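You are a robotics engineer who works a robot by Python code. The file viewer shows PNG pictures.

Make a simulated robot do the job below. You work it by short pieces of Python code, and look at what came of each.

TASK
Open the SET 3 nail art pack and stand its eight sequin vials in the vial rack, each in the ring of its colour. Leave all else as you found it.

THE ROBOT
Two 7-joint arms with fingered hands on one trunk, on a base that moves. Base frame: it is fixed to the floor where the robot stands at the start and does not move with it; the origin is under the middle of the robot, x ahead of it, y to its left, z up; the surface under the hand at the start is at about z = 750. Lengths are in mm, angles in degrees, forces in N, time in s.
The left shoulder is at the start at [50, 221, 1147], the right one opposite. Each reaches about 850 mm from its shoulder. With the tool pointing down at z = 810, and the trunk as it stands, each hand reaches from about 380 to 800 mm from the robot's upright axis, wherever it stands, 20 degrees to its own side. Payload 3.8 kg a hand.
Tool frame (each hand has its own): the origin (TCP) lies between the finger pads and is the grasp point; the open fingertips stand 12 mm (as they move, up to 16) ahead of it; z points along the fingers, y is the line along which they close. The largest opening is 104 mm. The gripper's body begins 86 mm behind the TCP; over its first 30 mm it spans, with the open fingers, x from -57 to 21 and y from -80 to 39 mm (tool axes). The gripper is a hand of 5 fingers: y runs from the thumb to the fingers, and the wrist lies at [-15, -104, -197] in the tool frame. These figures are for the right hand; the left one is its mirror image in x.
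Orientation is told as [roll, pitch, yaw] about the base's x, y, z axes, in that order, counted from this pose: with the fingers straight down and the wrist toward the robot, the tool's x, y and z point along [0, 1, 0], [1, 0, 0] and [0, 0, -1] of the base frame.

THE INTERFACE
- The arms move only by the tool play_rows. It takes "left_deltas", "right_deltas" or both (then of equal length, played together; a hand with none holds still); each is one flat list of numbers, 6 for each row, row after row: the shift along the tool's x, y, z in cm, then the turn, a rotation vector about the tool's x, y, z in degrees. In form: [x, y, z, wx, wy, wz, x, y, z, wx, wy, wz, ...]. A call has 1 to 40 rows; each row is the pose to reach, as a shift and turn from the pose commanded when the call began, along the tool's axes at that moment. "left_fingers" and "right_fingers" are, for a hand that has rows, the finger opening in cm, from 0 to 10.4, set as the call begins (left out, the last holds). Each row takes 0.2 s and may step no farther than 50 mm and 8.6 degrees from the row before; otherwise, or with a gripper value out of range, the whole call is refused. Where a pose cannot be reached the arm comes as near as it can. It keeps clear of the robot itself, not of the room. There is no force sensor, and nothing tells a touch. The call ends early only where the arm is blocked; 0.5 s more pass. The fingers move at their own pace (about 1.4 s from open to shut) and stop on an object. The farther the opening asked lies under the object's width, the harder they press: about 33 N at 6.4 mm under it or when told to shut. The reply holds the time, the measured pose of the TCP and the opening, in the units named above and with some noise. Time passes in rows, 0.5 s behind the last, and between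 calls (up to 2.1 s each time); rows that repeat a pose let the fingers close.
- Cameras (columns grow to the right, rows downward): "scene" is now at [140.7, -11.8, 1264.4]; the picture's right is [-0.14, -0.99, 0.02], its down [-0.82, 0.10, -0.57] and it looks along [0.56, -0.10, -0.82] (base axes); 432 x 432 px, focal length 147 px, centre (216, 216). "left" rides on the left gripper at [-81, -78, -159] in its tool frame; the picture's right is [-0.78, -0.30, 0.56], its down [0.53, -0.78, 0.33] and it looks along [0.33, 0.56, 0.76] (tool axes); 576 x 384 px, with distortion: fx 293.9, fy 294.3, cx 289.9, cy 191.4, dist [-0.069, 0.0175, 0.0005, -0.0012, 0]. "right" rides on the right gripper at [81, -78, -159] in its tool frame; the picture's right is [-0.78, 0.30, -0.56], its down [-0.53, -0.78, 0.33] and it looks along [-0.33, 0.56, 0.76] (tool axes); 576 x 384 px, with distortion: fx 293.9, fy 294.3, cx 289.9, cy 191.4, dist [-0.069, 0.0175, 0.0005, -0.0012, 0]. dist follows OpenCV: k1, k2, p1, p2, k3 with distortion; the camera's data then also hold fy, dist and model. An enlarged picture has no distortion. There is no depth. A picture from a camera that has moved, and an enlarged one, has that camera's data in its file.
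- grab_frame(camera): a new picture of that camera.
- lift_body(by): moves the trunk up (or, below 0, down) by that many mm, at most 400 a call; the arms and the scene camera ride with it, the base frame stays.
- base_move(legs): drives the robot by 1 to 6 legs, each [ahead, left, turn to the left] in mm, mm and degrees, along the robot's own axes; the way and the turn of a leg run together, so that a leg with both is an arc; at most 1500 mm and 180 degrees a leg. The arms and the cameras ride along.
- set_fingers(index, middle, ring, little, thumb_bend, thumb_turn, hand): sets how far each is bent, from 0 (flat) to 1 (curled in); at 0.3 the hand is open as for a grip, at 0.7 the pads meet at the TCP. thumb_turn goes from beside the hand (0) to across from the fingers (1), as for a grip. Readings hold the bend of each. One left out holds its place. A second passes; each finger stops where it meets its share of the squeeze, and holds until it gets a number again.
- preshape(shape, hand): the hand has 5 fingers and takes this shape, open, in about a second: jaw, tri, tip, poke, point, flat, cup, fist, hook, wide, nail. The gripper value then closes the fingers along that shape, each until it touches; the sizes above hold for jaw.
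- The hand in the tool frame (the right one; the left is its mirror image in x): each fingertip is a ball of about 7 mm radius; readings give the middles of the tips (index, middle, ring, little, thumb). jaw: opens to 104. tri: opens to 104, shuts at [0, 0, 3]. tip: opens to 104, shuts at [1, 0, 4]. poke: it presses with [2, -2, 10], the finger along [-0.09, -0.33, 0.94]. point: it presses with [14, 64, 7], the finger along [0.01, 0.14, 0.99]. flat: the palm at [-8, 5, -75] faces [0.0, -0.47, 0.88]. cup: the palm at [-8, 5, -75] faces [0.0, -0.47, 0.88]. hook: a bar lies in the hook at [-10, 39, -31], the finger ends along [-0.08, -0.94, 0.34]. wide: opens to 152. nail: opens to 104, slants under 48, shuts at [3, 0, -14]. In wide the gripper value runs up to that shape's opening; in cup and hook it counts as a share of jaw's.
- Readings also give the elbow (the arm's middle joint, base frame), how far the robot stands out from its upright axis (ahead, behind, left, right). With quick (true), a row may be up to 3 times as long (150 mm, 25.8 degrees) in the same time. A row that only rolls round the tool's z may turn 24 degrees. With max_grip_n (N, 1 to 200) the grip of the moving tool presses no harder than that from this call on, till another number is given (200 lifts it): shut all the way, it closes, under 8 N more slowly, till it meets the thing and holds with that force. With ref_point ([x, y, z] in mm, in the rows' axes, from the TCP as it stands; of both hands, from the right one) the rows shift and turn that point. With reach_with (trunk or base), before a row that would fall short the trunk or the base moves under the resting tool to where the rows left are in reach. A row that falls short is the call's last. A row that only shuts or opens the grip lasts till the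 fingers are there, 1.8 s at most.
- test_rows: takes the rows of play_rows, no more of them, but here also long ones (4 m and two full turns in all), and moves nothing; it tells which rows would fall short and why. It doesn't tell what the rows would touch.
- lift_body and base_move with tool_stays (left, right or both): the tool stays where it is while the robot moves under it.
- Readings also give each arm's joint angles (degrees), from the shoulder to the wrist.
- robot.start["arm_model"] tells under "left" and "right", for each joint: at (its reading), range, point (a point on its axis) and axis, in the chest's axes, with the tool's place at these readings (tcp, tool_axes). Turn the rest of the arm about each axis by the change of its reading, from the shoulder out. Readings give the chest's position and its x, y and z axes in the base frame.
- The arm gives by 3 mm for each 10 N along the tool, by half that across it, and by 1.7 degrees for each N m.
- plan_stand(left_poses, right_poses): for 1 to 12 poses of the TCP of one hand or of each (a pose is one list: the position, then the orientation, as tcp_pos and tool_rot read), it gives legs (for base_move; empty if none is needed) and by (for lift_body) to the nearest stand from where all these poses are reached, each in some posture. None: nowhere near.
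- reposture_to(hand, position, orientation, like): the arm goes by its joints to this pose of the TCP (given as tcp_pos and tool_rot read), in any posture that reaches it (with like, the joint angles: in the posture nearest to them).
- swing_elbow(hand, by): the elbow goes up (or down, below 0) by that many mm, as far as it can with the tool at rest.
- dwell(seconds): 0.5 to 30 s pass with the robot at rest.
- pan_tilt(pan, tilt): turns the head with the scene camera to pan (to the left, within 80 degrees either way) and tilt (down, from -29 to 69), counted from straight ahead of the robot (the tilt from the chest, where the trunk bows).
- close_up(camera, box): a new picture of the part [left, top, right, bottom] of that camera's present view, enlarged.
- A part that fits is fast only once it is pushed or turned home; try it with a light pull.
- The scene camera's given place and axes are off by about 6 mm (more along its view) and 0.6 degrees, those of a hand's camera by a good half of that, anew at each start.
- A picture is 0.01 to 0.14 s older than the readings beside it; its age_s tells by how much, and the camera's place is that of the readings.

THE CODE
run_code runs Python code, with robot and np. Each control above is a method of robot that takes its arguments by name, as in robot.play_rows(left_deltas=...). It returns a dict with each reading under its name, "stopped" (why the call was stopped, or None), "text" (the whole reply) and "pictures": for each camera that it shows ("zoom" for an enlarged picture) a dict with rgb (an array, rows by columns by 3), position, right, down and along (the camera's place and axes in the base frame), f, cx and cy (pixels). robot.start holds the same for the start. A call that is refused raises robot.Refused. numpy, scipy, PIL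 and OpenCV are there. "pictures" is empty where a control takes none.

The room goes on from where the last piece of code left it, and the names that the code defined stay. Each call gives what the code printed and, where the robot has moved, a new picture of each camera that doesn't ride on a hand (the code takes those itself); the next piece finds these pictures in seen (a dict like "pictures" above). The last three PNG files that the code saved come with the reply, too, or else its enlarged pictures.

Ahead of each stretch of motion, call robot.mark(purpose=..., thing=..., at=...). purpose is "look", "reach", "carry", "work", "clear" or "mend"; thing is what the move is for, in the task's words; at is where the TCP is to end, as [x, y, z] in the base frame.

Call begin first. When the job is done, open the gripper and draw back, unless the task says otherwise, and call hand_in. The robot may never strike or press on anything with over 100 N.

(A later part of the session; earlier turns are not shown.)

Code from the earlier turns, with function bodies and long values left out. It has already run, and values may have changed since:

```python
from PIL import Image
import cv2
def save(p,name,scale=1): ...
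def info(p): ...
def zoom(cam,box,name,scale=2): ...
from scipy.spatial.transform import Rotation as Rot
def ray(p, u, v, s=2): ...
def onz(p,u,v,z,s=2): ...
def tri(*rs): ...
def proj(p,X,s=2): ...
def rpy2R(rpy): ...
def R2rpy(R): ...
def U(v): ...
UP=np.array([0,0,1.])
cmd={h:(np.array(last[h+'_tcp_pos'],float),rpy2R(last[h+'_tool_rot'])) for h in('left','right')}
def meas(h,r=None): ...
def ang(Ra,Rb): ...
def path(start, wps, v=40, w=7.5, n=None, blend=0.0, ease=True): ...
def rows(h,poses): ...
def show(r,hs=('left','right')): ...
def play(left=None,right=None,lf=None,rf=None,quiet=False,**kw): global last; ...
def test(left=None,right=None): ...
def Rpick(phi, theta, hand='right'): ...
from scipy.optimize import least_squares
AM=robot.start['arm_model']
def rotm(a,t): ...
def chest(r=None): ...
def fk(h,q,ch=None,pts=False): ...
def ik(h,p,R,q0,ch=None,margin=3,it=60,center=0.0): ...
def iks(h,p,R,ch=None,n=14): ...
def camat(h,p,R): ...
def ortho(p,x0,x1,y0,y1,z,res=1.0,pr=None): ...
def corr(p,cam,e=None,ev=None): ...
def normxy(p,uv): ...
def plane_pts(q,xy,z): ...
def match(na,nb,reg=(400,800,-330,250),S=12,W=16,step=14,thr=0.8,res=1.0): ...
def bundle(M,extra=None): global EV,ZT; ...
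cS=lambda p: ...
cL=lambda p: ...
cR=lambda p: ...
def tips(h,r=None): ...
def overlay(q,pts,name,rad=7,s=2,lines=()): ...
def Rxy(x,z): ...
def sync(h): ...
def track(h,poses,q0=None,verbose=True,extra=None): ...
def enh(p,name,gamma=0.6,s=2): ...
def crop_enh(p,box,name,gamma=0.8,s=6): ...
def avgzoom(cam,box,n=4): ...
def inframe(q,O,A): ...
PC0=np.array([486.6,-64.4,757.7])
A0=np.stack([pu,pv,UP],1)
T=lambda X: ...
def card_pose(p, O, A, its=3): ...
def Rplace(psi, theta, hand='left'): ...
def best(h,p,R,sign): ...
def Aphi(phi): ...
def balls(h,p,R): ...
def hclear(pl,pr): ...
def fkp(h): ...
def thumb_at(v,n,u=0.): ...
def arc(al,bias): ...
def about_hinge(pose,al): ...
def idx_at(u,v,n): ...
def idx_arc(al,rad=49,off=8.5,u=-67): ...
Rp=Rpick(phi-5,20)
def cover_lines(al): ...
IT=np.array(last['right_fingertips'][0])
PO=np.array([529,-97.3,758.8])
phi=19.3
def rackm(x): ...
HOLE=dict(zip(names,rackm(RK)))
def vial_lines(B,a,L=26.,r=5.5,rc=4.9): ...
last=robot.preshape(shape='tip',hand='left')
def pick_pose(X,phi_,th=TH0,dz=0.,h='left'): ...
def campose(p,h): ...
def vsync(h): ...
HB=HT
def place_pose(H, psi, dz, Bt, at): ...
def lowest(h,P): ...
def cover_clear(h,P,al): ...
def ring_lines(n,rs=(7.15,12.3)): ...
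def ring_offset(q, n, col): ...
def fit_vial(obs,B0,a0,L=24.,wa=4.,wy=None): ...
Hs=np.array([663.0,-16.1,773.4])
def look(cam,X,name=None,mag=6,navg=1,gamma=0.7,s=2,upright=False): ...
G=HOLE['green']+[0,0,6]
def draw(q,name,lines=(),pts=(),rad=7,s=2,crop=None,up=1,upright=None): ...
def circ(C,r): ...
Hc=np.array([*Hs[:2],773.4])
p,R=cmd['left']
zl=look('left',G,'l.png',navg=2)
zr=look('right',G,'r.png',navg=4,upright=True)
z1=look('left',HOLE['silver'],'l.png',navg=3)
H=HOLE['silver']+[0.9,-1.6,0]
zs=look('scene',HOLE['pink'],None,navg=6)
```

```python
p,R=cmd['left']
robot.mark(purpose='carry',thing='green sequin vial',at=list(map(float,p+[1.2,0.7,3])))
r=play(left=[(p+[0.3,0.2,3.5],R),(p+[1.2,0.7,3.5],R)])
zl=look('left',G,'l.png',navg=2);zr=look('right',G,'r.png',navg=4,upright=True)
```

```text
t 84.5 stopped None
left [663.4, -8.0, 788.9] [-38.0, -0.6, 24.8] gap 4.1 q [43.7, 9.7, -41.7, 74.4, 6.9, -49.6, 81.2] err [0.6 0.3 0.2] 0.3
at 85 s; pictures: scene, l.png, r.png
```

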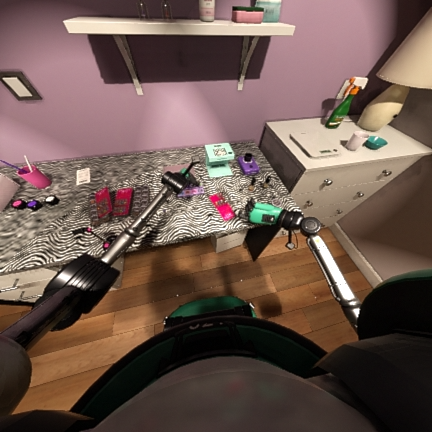

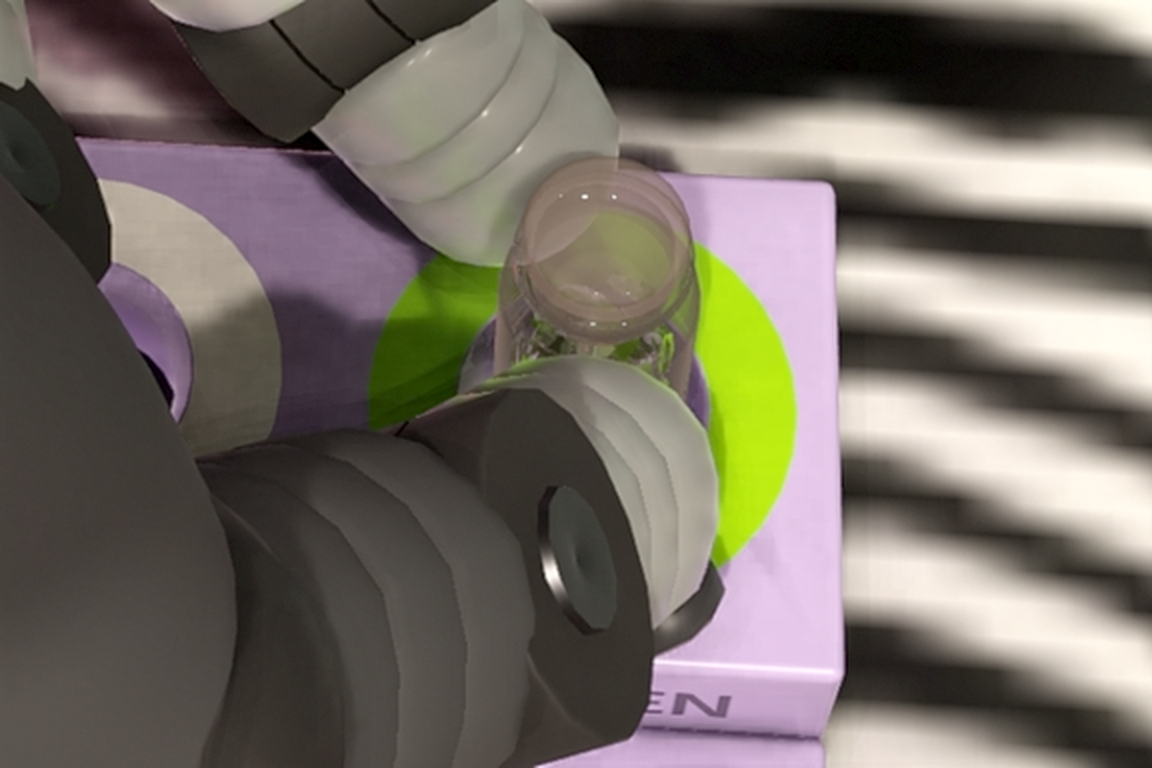

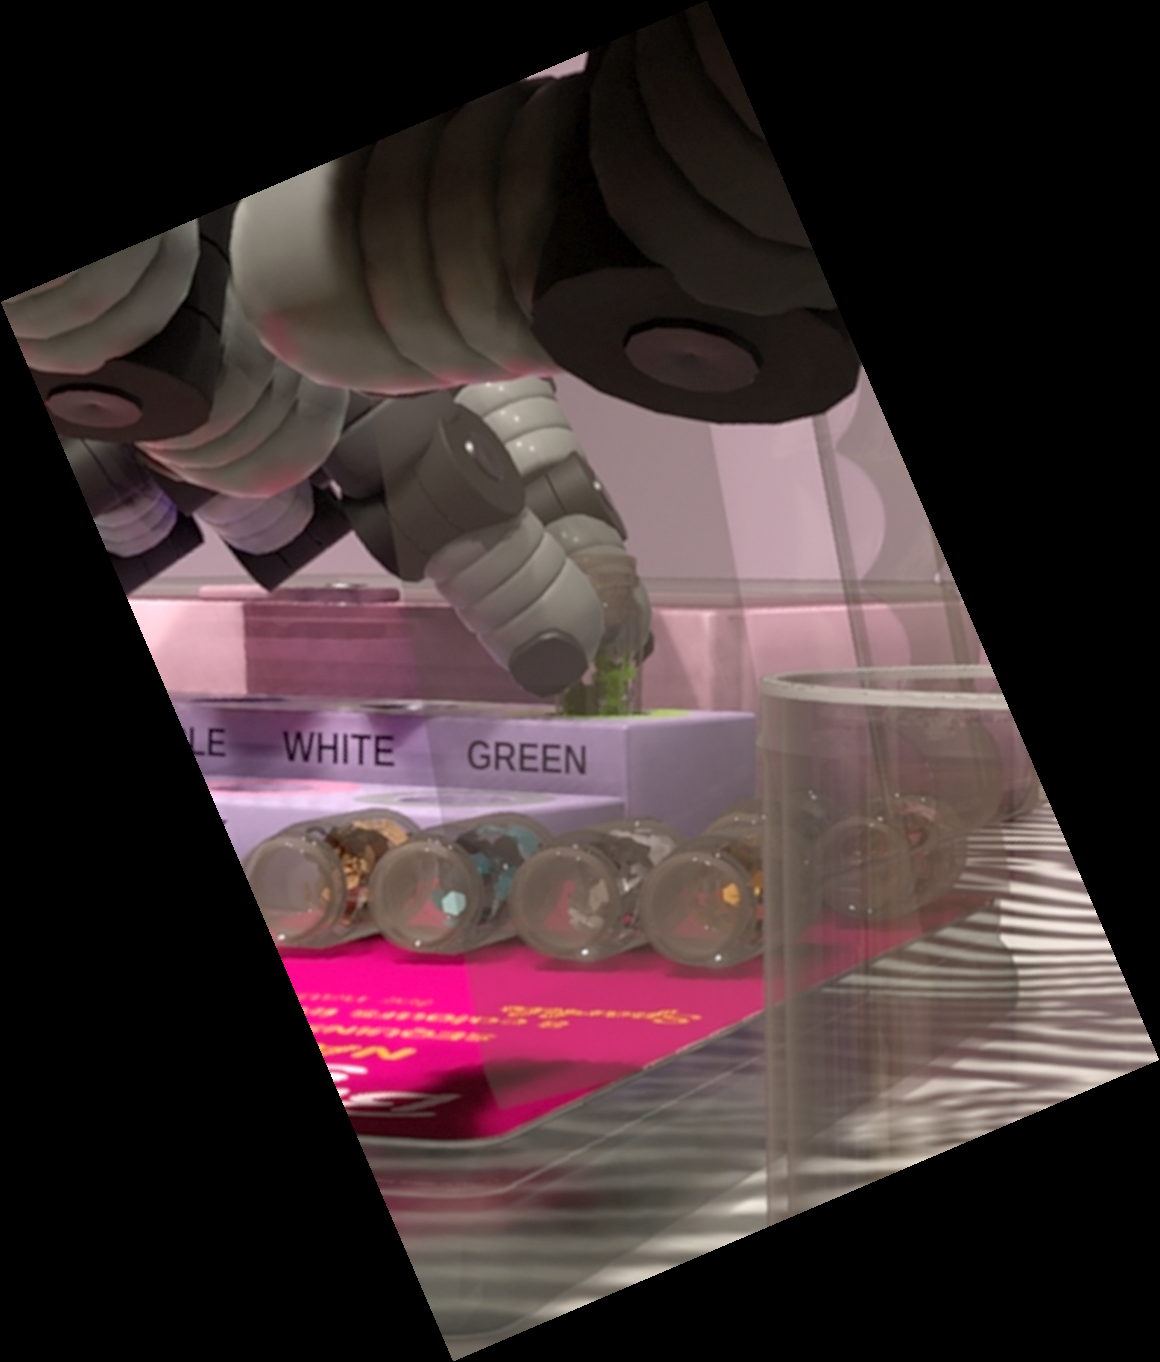

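```python
p,R=cmd['left']
robot.mark(purpose='clear',thing='green sequin vial',at=list(map(float,p+[0,0,1.5])))
r=play(left=[(p+[0,0,0.5],R),(p+[0,0,1.5],R)],lf=15)
zl=look('left',G,'l.png',navg=2);zr=look('right',G,'r.png',navg=4,upright=True)
print(np.round(tips('left'),1), r['left_fingertips'])
```

```text
t 86.2 stopped None
left [664.5, -7.6, 791.9] [-37.9, -0.5, 24.8] gap 12.4 q [43.8, 9.7, -41.6, 74.5, 7.0, -49.8, 81.1] err [1.7 0.7 1.7] 0.3
[[678.8  -4.6 787.8]
 [645.7  23.2 824. ]
 [636.2  39.6 821.1]
 [629.   49.6 818.8]
 [650.6 -15.4 789. ]] [[0.0, 14.2, 5.3], [8.5, -3.9, -47.4], [25.2, -5.6, -56.7], [36.2, -8.0, -62.3], [0.7, -15.9, 3.0]]
at 86 s; pictures: scene, l.png, r.png
```

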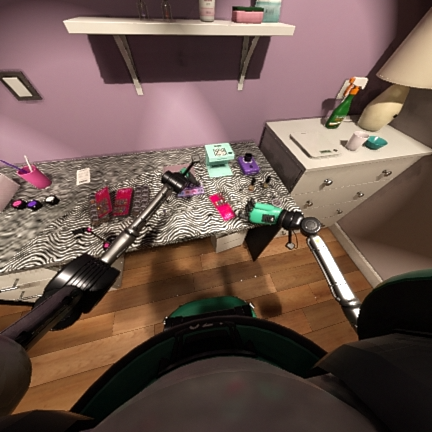

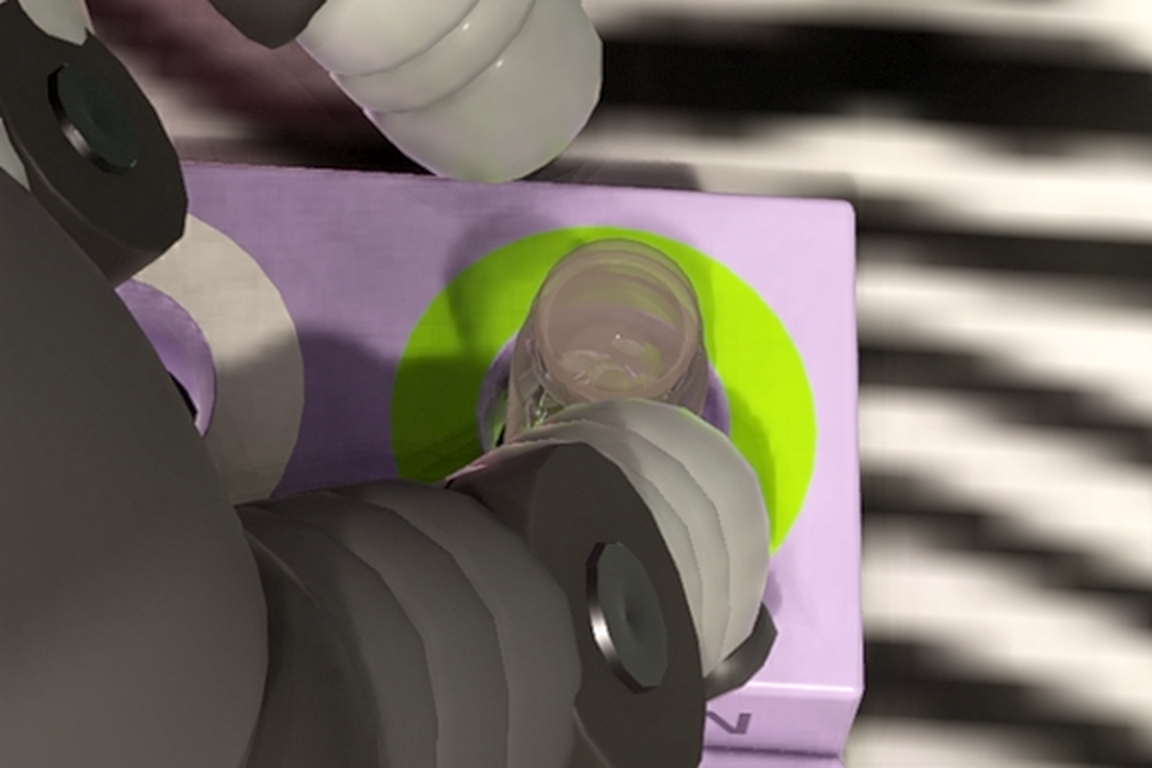

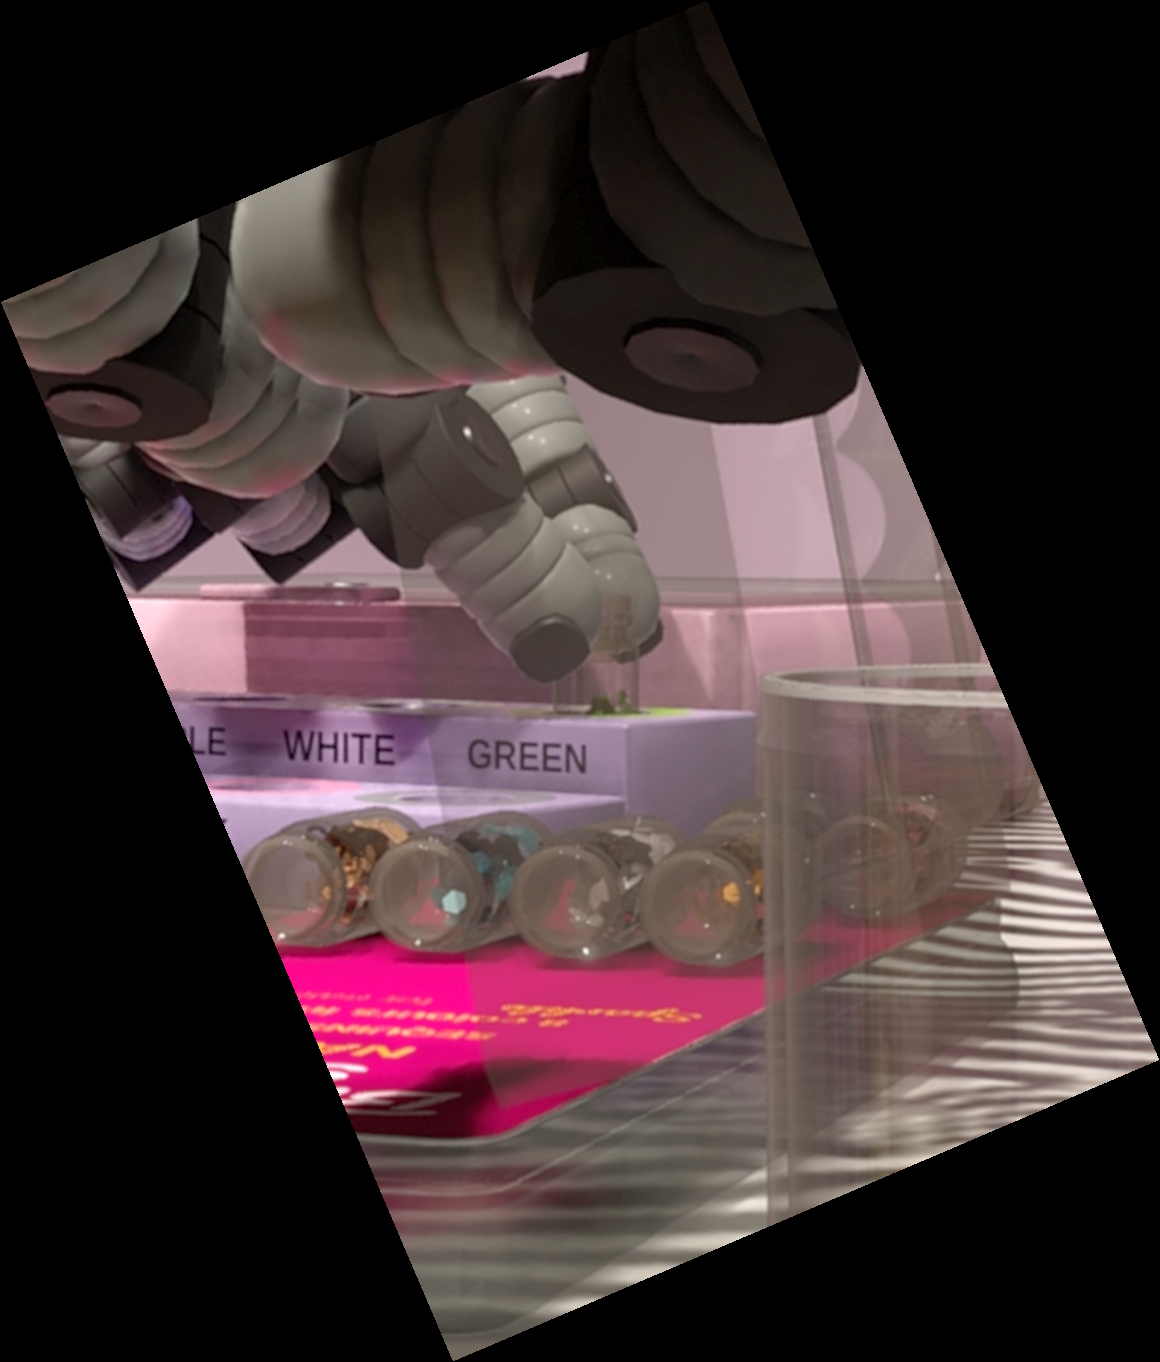

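```python
print('PC0',PC0,np.degrees(np.arctan2(A0[1,0],A0[0,0])),'PO',PO,phi,'IT',IT,R2rpy(Rp)); print(np.round(tips('right'),1)); print(HB)
zs=look('scene',[520,-140,760],None,navg=6);save(zs,'s.png',3)
```

```text
PC0 [486.6 -64.4 757.7] -11.906984217680172 PO [529.  -97.3 758.8] 19.3 IT [14.4 62.2 -0.2] [-70.           0.          95.28074525]
[[ 472.3 -138.3  806.1]
 [ 432.6 -211.5  849.1]
 [ 432.9 -212.3  864.7]
 [ 433.8 -214.1  876.7]
 [ 449.6 -171.   813. ]]
[((0, 12, 4), 8), ((0, 24, -8), 10), ((0, 40, -28), 11), ((0, -13, 3), 9), ((0, -27, -12), 11), ((0, -42, -38), 13), ((3, -45, -65), 22), ((-9, 12, -32), 10), ((-10, 36, -35), 12), ((-26, 10, -38), 10), ((-27, 32, -40), 12), ((-39, 6, -46), 9), ((-43, 24, -48), 11), ((5, 22, -78), 20), ((-20, 22, -80), 20), ((-42, 15, -80), 18), ((0, -10, -100), 25), ((-35, -10, -100), 25), ((-15, -45, -125), 40), ((-15, -71, -153), 42), ((-15, -104, -197), 50), ((85, -85, -168), 30), ((45, -80, -160), 18)]
at 86 s; pictures: s.png
```

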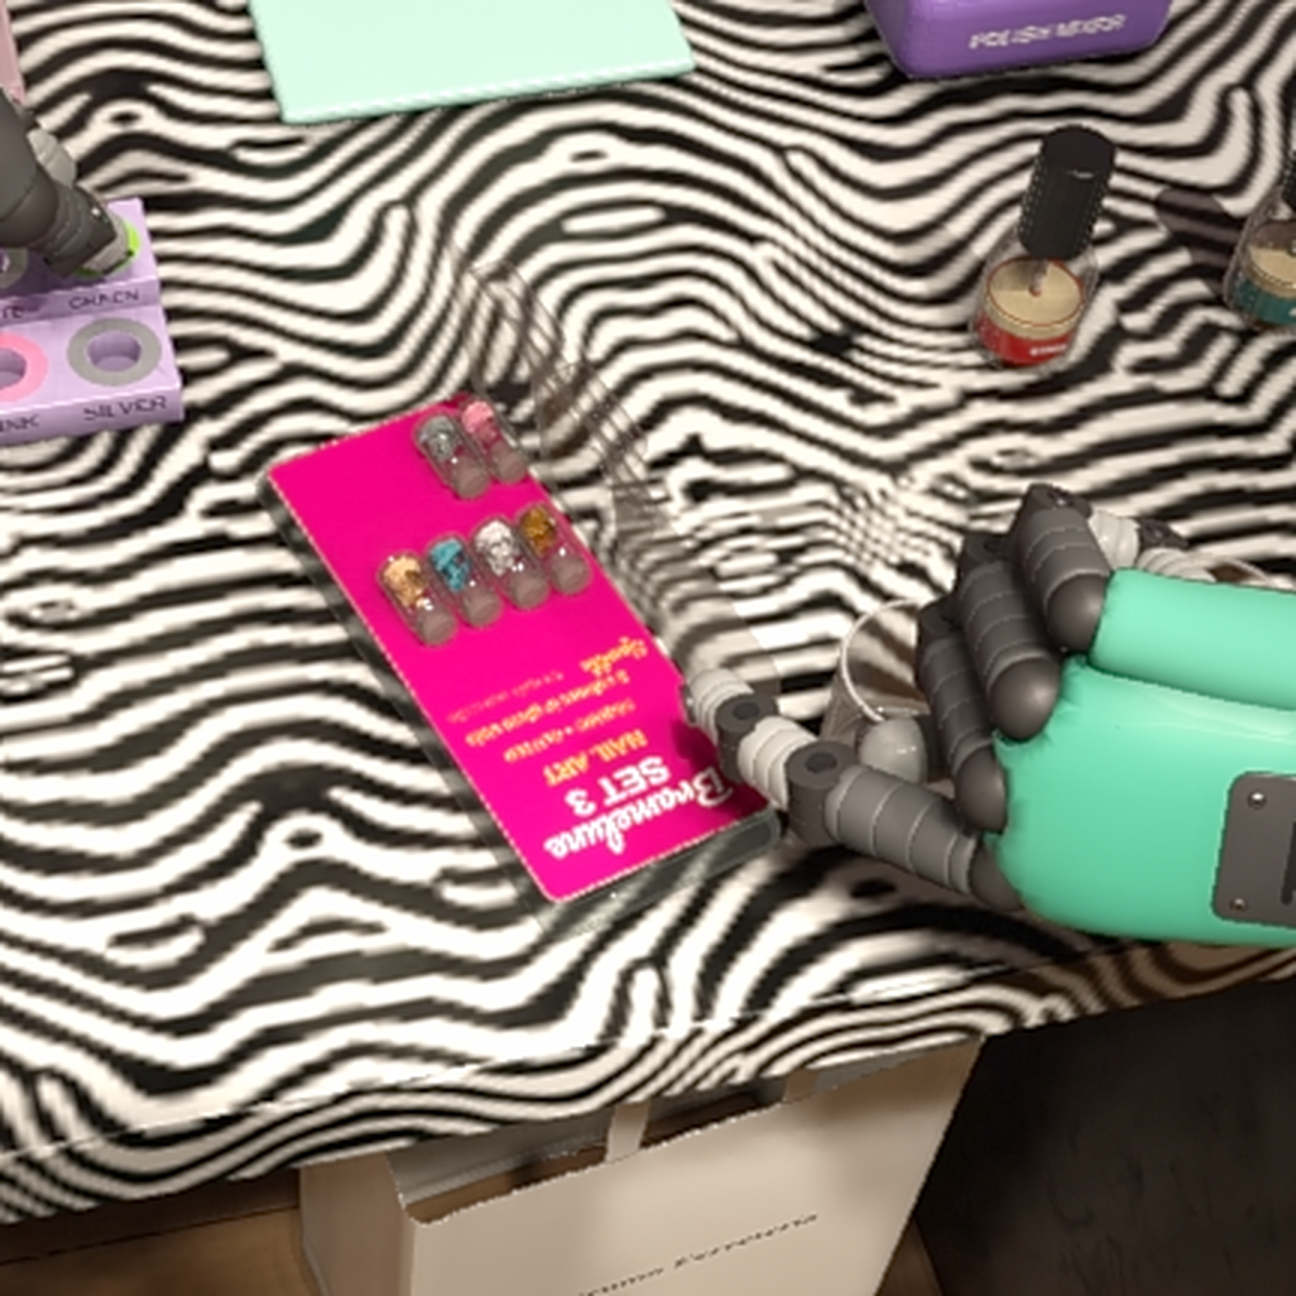

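```python
def fit_card(z,px,s=3,zc=758.8):
    # px: corners far-left, far-right, near-right, near-left (None where hidden)
    C=np.array([[74,30.5],[74,-30.5],[-74,-30.5],[-74,30.5]]);idx=[i for i in range(4) if px[i] is not None]
    W=np.array([onz(z,*px[i],zc,s)[:2] for i in idx])
    f=lambda x:((x[:2]+C[idx]@Aphi(x[2])[:2,:2].T)-W).ravel()
    o=least_squares(f,[520,-80,15.]);print(o.x.round(1),o.fun.round(1));return np.array([*o.x[:2],zc]),o.x[2]
PO,phi=fit_card(zs,[(266,468),None,(776,808),(550,905)]);PA=Aphi(phi)
inP=lambda X:(np.atleast_2d(X)-PO)@PA
atP=lambda u,v,n=0:PO+PA@np.array([u,v,n],float)
print('idx',inP(tips('right')).round(1))
for n,(a,b) in dict(orange=((398,572),(435,628)),teal=((448,556),(481,610)),white=((494,537),(526,591)),gold=((537,523),(571,577)),silver=((436,432),(470,481)),pink=((479,418),(511,464))).items():
    print(n,inP(onz(zs,*a,764.3,3)).round(1),inP(onz(zs,*b,764.3,3)).round(1))
print('cup rim',[onz(zs,u,v,795,3).round() for u,v in((842,660),(900,603),(875,715))])
vsync('left');p,R=cmd['left']
Rpr=Rplace(phi-90,38)@Rot.from_euler('x',5,degrees=True).as_matrix()
tl=np.array(last['left_fingertips'])[[0,4]];print((tl@Rpr.T).round(1))
mid_t=tl.mean(0)
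prs=lambda u,v,n:(atP(u,v,n)-Rpr@mid_t,Rpr)
hv=prs(-42,12,20)
Pl=path((p,R),[(p+[0,0,32],R),(hv[0]+[0,0,36],Rpr),hv],v=38,blend=0.6)
track('left',Pl,extra=lambda p,R:(hclear((p,R),cmd['right']),lowest('left',[(p,R)]),cover_clear('left',[(p,R)],81)));test(left=Pl)
```

```text
[ 531.9 -106.    19.4] [ 0.2  0.   0.1 -0.1 -0.3  0.1]
idx [[ -66.9  -10.7   47.3]
 [-128.6  -66.6   90.3]
 [-128.6  -67.5  105.9]
 [-128.4  -69.4  117.9]
 [ -99.2  -34.    54.2]]
orange [[24.5 18.4  5.5]] [[ 5.1 18.4  5.5]]
teal [[23.6  4.9  5.5]] [[5.  5.7 5.5]]
white [[23.9 -8.2  5.5]] [[ 5.3 -7.   5.5]]
gold [[ 23.1 -20.1   5.5]] [[  4.2 -19.1   5.5]]
silver [[ 61.1 -11.7   5.5]] [[ 42.7 -11.6   5.5]]
pink [[ 60.5 -23.9   5.5]] [[ 43.1 -23.7   5.5]]
cup rim [array([ 486., -172.,  795.]), array([ 501., -190.,  795.]), array([ 470., -176.,  795.])]
[[ 14.2   0.8  -5.1]
 [-15.   -5.8  -1.7]]
[663.  -8. 805.] q [ 45.  10. -42.  76.   8. -52.  82.] e 0.0 0.0 elb [241. 255. 927.] wr [511.  68. 950.] cam [577. -11. 979.] ((193, 21, 12), [793], [81])
[651. -15. 821.] q [ 45.  12. -43.  81.   9. -55.  83.] e 0.0 0.0 elb [240. 261. 927.] wr [500.  63. 967.] cam [565. -17. 996.] ((187, 6, 2), [809], [72])
[621. -32. 821.] q [ 42.  13. -45.  87.   8. -58.  84.] e 0.0 0.0 elb [229. 265. 919.] wr [474.  51. 969.] cam [538. -30. 997.] ((159, 6, 2), [810], [53])
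[590. -49. 821.] q [ 40.  13. -47.  92.   7. -61.  86.] e 0.0 0.0 elb [218. 267. 911.] wr [447.  38. 969.] cam [509. -45. 998.] ((128, 5, 2), [809], [43])
[559. -67. 820.] q [ 37.  13. -49.  97.   6. -63.  88.] e 0.0 0.0 elb [208. 268. 904.] wr [421.  25. 970.] cam [480. -59. 998.] ((98, 5, 2), [808], [38])
[527. -84. 819.] q [ 35.  13. -51. 101.   4. -66.  89.] e 0.0 0.0 elb [198. 266. 898.] wr [394.  12. 970.] cam [451. -73. 998.] ((69, 4, 2), [807], [32])
[ 499. -100.  816.] q [ 33.  13. -53. 104.   2. -67.  90.] e 0.0 0.0 elb [188. 263. 891.] wr [369.  -0. 968.] cam [425. -87. 995.] ((43, 4, 2), [803], [27])
[ 489. -106.  797.] q [ 31.  13. -54. 103.   0. -65.  91.] e 0.0 0.0 elb [179. 263. 887.] wr [361.  -4. 949.] cam [416. -92. 977.] ((39, 4, 2), [784], [28])
[ 489. -106.  782.] q [ 30.  13. -54. 101.  -1. -63.  91.] e 0.0 0.0 elb [174. 262. 884.] wr [361.  -4. 935.] cam [416. -92. 962.] ((46, 4, 2), [770], [30])
every row is in reach
left fingertips at the last pose, as now bent (base frame): [[504.0, -105.0, 780.0], [477.0, -71.0, 817.0], [470.0, -54.0, 814.0], [464.0, -43.0, 811.0], [474.0, -112.0, 783.0]]
at 86 s; pictures: scene
```

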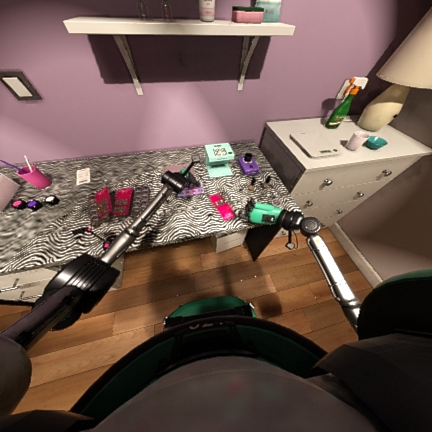

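```python
print('silver ring by scene',onz(zs,114,350,764.2,3).round(1),[ (j['range']) for j in AM['left']['joints']] if 'joints' in AM['left'] else AM['left'].keys())
hv=prs(-42,15,19)
Pl=path((p,R),[(p+[0,0,32],R),(hv[0]+[0,0,34],Rpr),hv],v=38,blend=0.6)
robot.mark(purpose='reach',thing='SET 3 pack (hold its tray)',at=list(map(float,hv[0])))
r=play(left=Pl)
pL=robot.grab_frame(camera='left')['pictures']['left'];save(pL,'l.png',2)
zr=look('right',atP(-30,10,12),'r.png',mag=3,navg=3,upright=True)
zs=look('scene',[560,-50,760],None,navg=3);save(zs,'s.png',2)
```

```text
silver ring by scene [631.9 -17.6 764.2] dict_keys(['at', 'range', 'point', 'axis', 'slides', 'tcp', 'tool_axes'])
t 88.6 stopped None
left [489.5, -104.8, 780.9] [-38.2, 4.3, 16.4] gap 12.4 q [29.6, 12.5, -53.5, 101.4, -0.5, -62.8, 91.0] err [ 1.8 -1.5 -0.3] 0.4
at 89 s; pictures: scene, l.png, r.png, s.png
```

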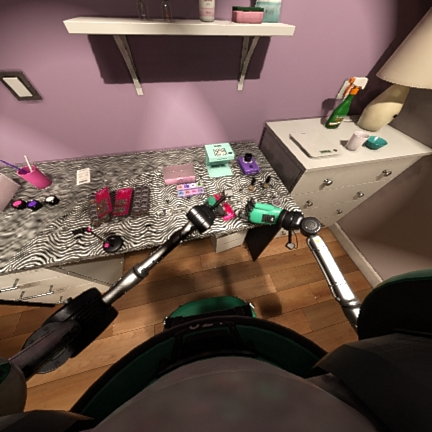

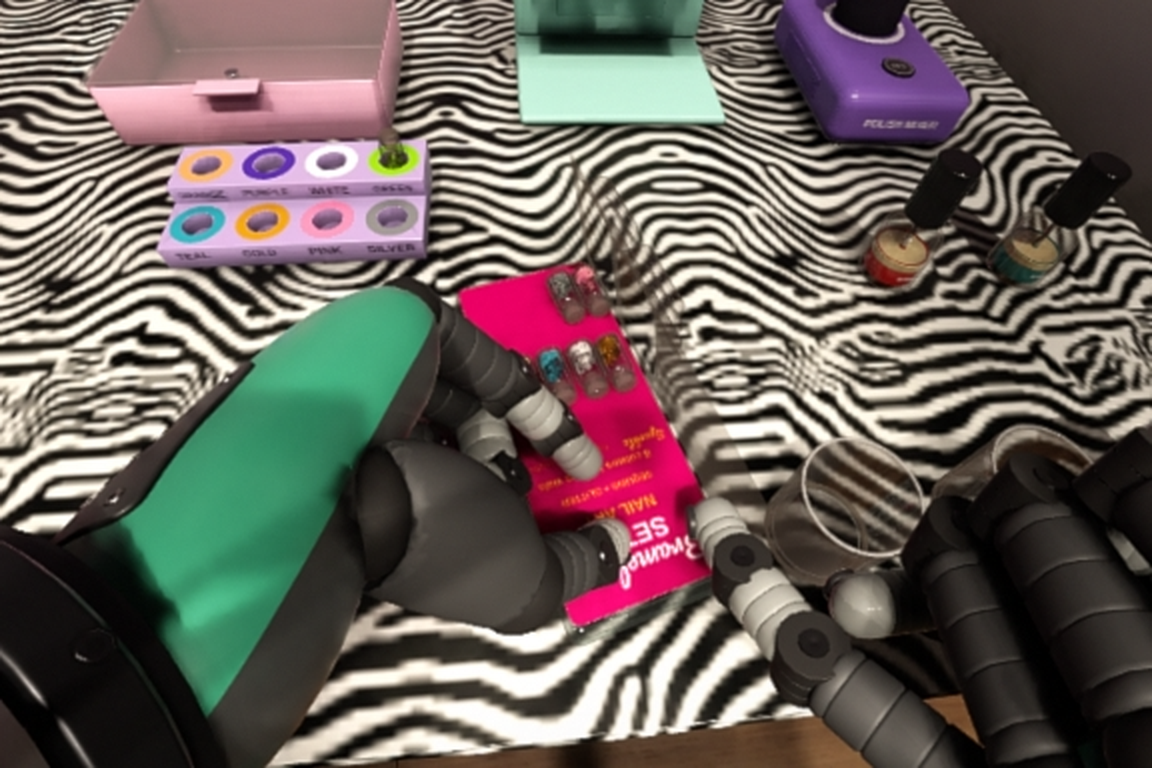

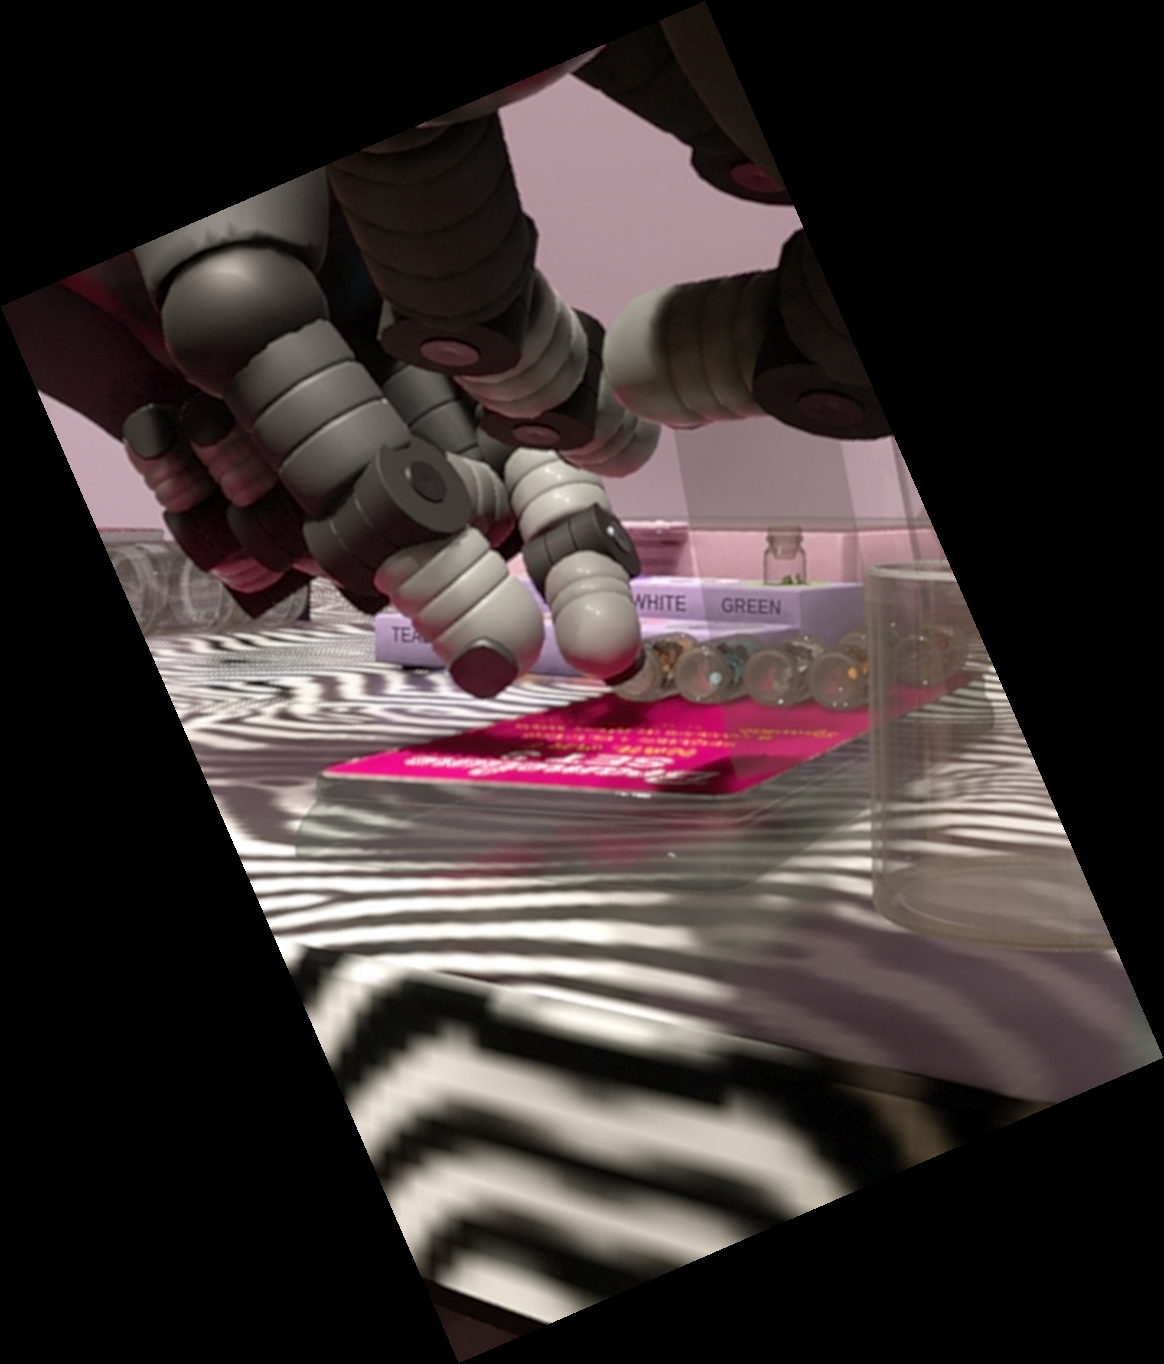

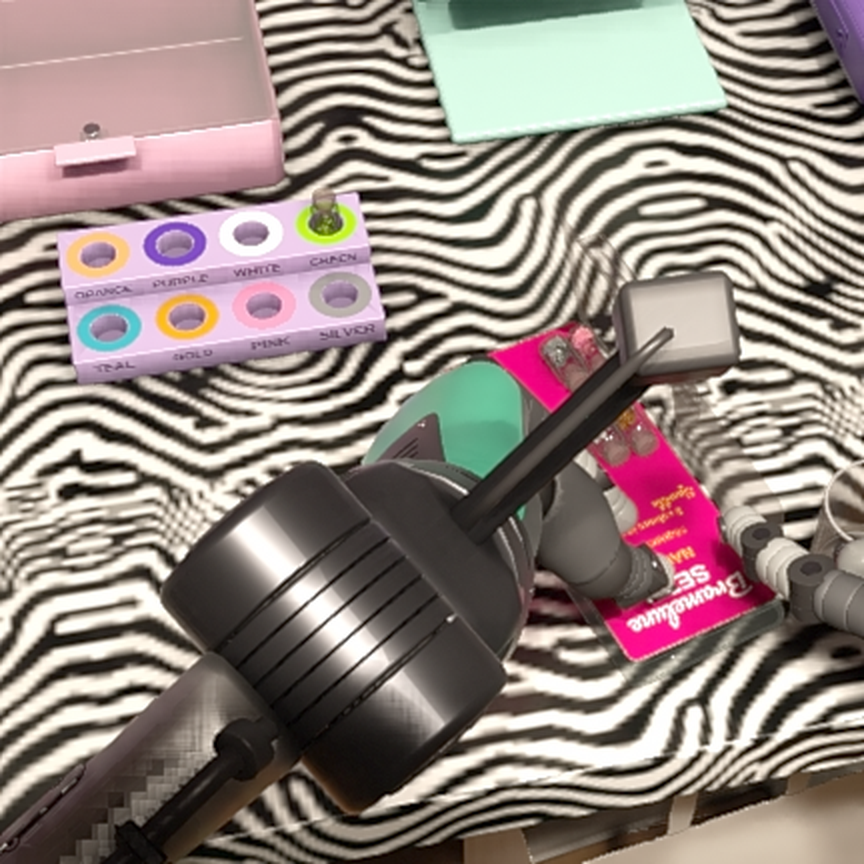

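```python
q=cL(pL)
fit_card(q,[(457,290),None,None,(574,629)],s=2)
print('cup bottom',[onz(q,u,v,749).round() for u,v in((765,520),(815,585))],'rim',[onz(q,u,v,795).round() for u,v in((801,495),(923,505),(855,438),(868,558))])
print(AM['left']['range'],AM['right']['range'])
zr=look('right',atP(-45,12,8),None,mag=6,navg=3)
T=np.array(vsync('left')[0])+np.array(last['left_fingertips'])[[0,4]]@cmd['left'][1].T;print(inP(T).round(1))
lines=[np.array([[*t[:2],z] for z in(758.8,768.8)]) for t in T]+[np.array([atP(*c) for c in((74,30.5),(74,-30.5),(-74,-30.5),(-74,30.5),(74,30.5))])]
draw(zr,'r.png',lines,T,upright=atP(-45,12,8))
zl=look('left',atP(30,-8,5),'l.png',mag=4,navg=3)
```

```text
[ 532.6 -107.    19.9] [-0.6 -0.2  0.6  0.2]
cup bottom [array([ 492., -177.,  749.]), array([ 467., -191.,  749.])] rim [array([ 484., -171.,  795.]), array([ 481., -210.,  795.]), array([ 504., -194.,  795.]), array([ 464., -188.,  795.])]
[[-66.0, 170.0], [-23.0, 147.0], [-147.0, 147.0], [2.0, 144.0], [-164.0, 164.0], [-115.0, 115.0], [-172.0, 172.0]] [[-66.0, 170.0], [-23.0, 147.0], [-147.0, 147.0], [2.0, 144.0], [-164.0, 164.0], [-115.0, 115.0], [-172.0, 172.0]]
[[-26.5   9.5  17.2]
 [-56.5  14.1  19.9]]
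at 89 s; pictures: r.png, l.png
```

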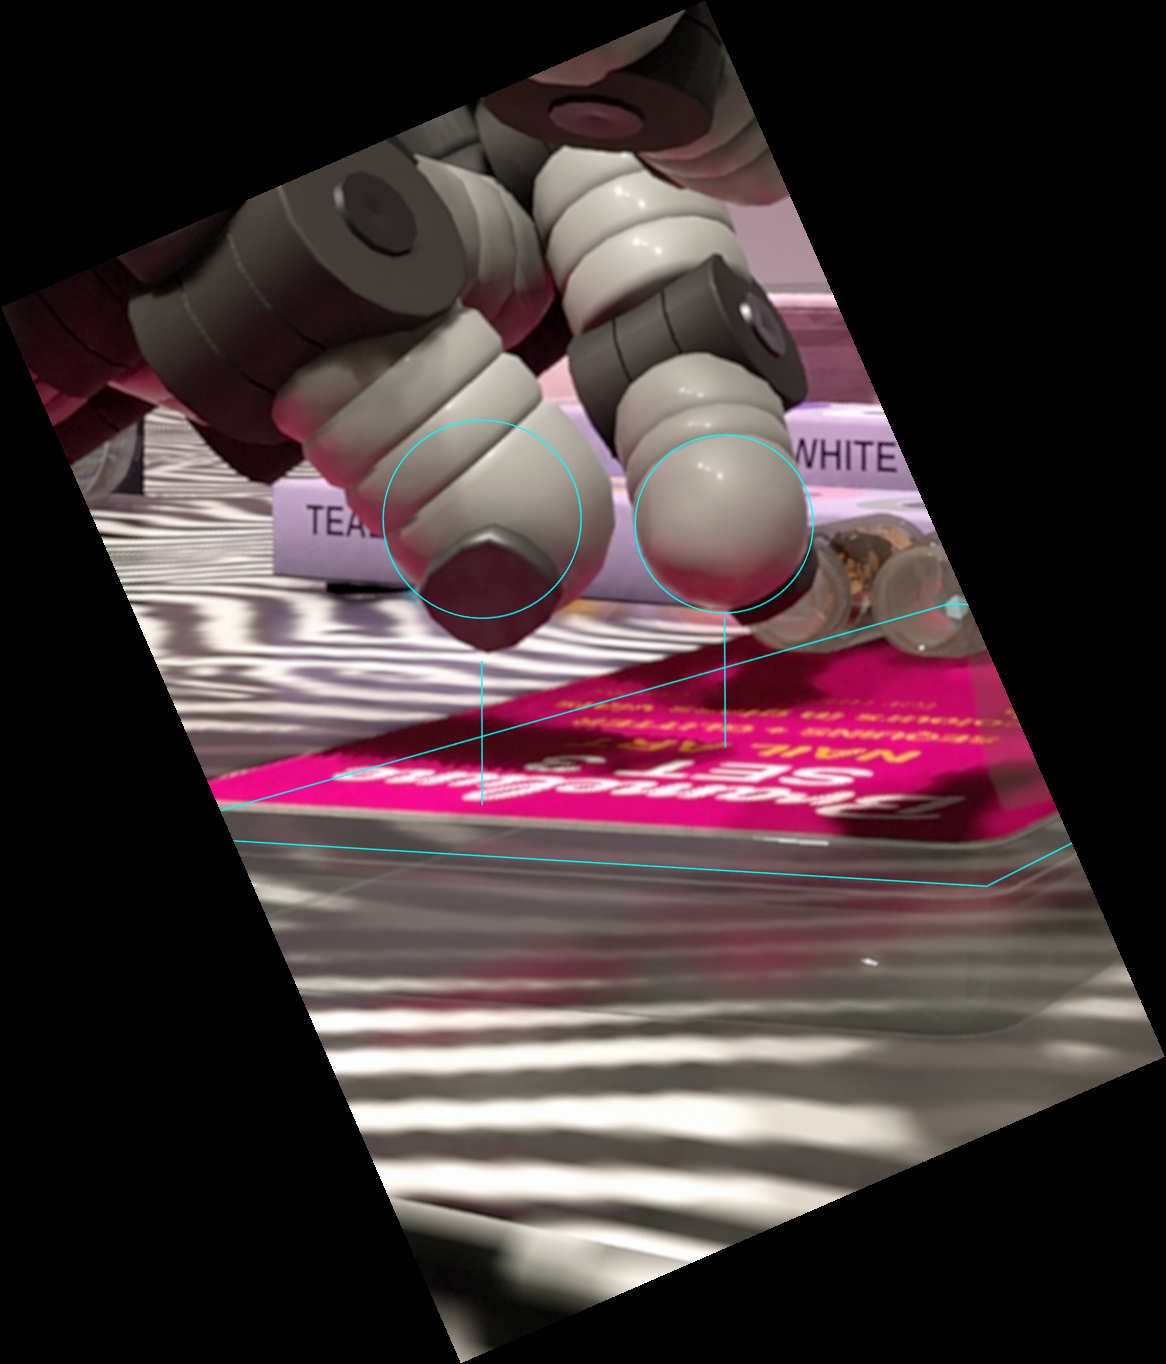

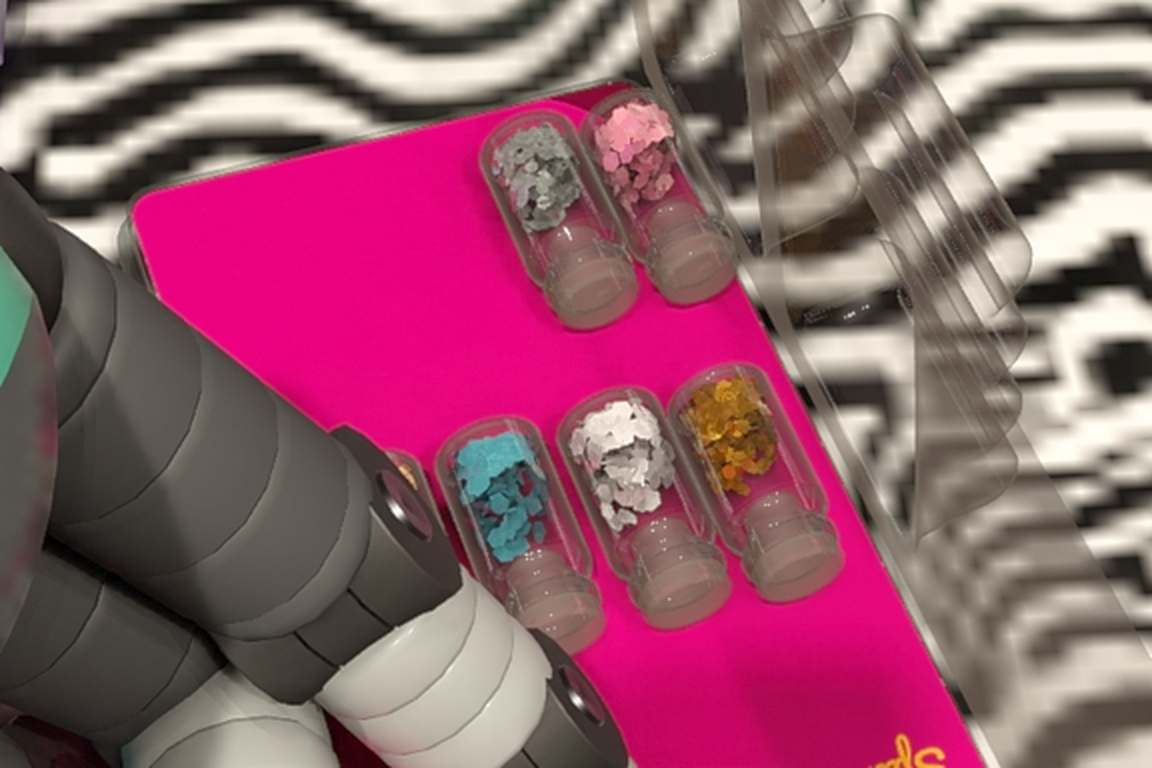

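```python
p,R=cmd['left'];V=PA[:,1]
pp=p+[0,0,-9.5]
robot.mark(purpose='work',thing='SET 3 pack (hold the tray, fold the cover back)',at=list(map(float,pp+24*V)))
Pl=[(p+[0,0,-4],R),(p+[0,0,-7.5],R),(pp,R)]+[(pp+s*V,R) for s in(2,6,11,16,21,24)]
r=play(left=Pl)
pL=robot.grab_frame(camera='left')['pictures']['left'];save(pL,'l.png',2)
zr=look('right',atP(-30,10,20),'r.png',mag=3,navg=3,upright=True)
zs=look('scene',[520,-90,760],None,navg=3);save(zs,'s.png',2)
```

```text
t 90.7 stopped None
left [480.7, -81.0, 773.0] [-38.2, 4.3, 16.4] gap 13.9 q [26.6, 16.8, -52.2, 105.5, 0.1, -61.6, 90.6] err [-0.3  2.   2.2] 0.1
at 93 s; pictures: scene, l.png, r.png, s.png
```

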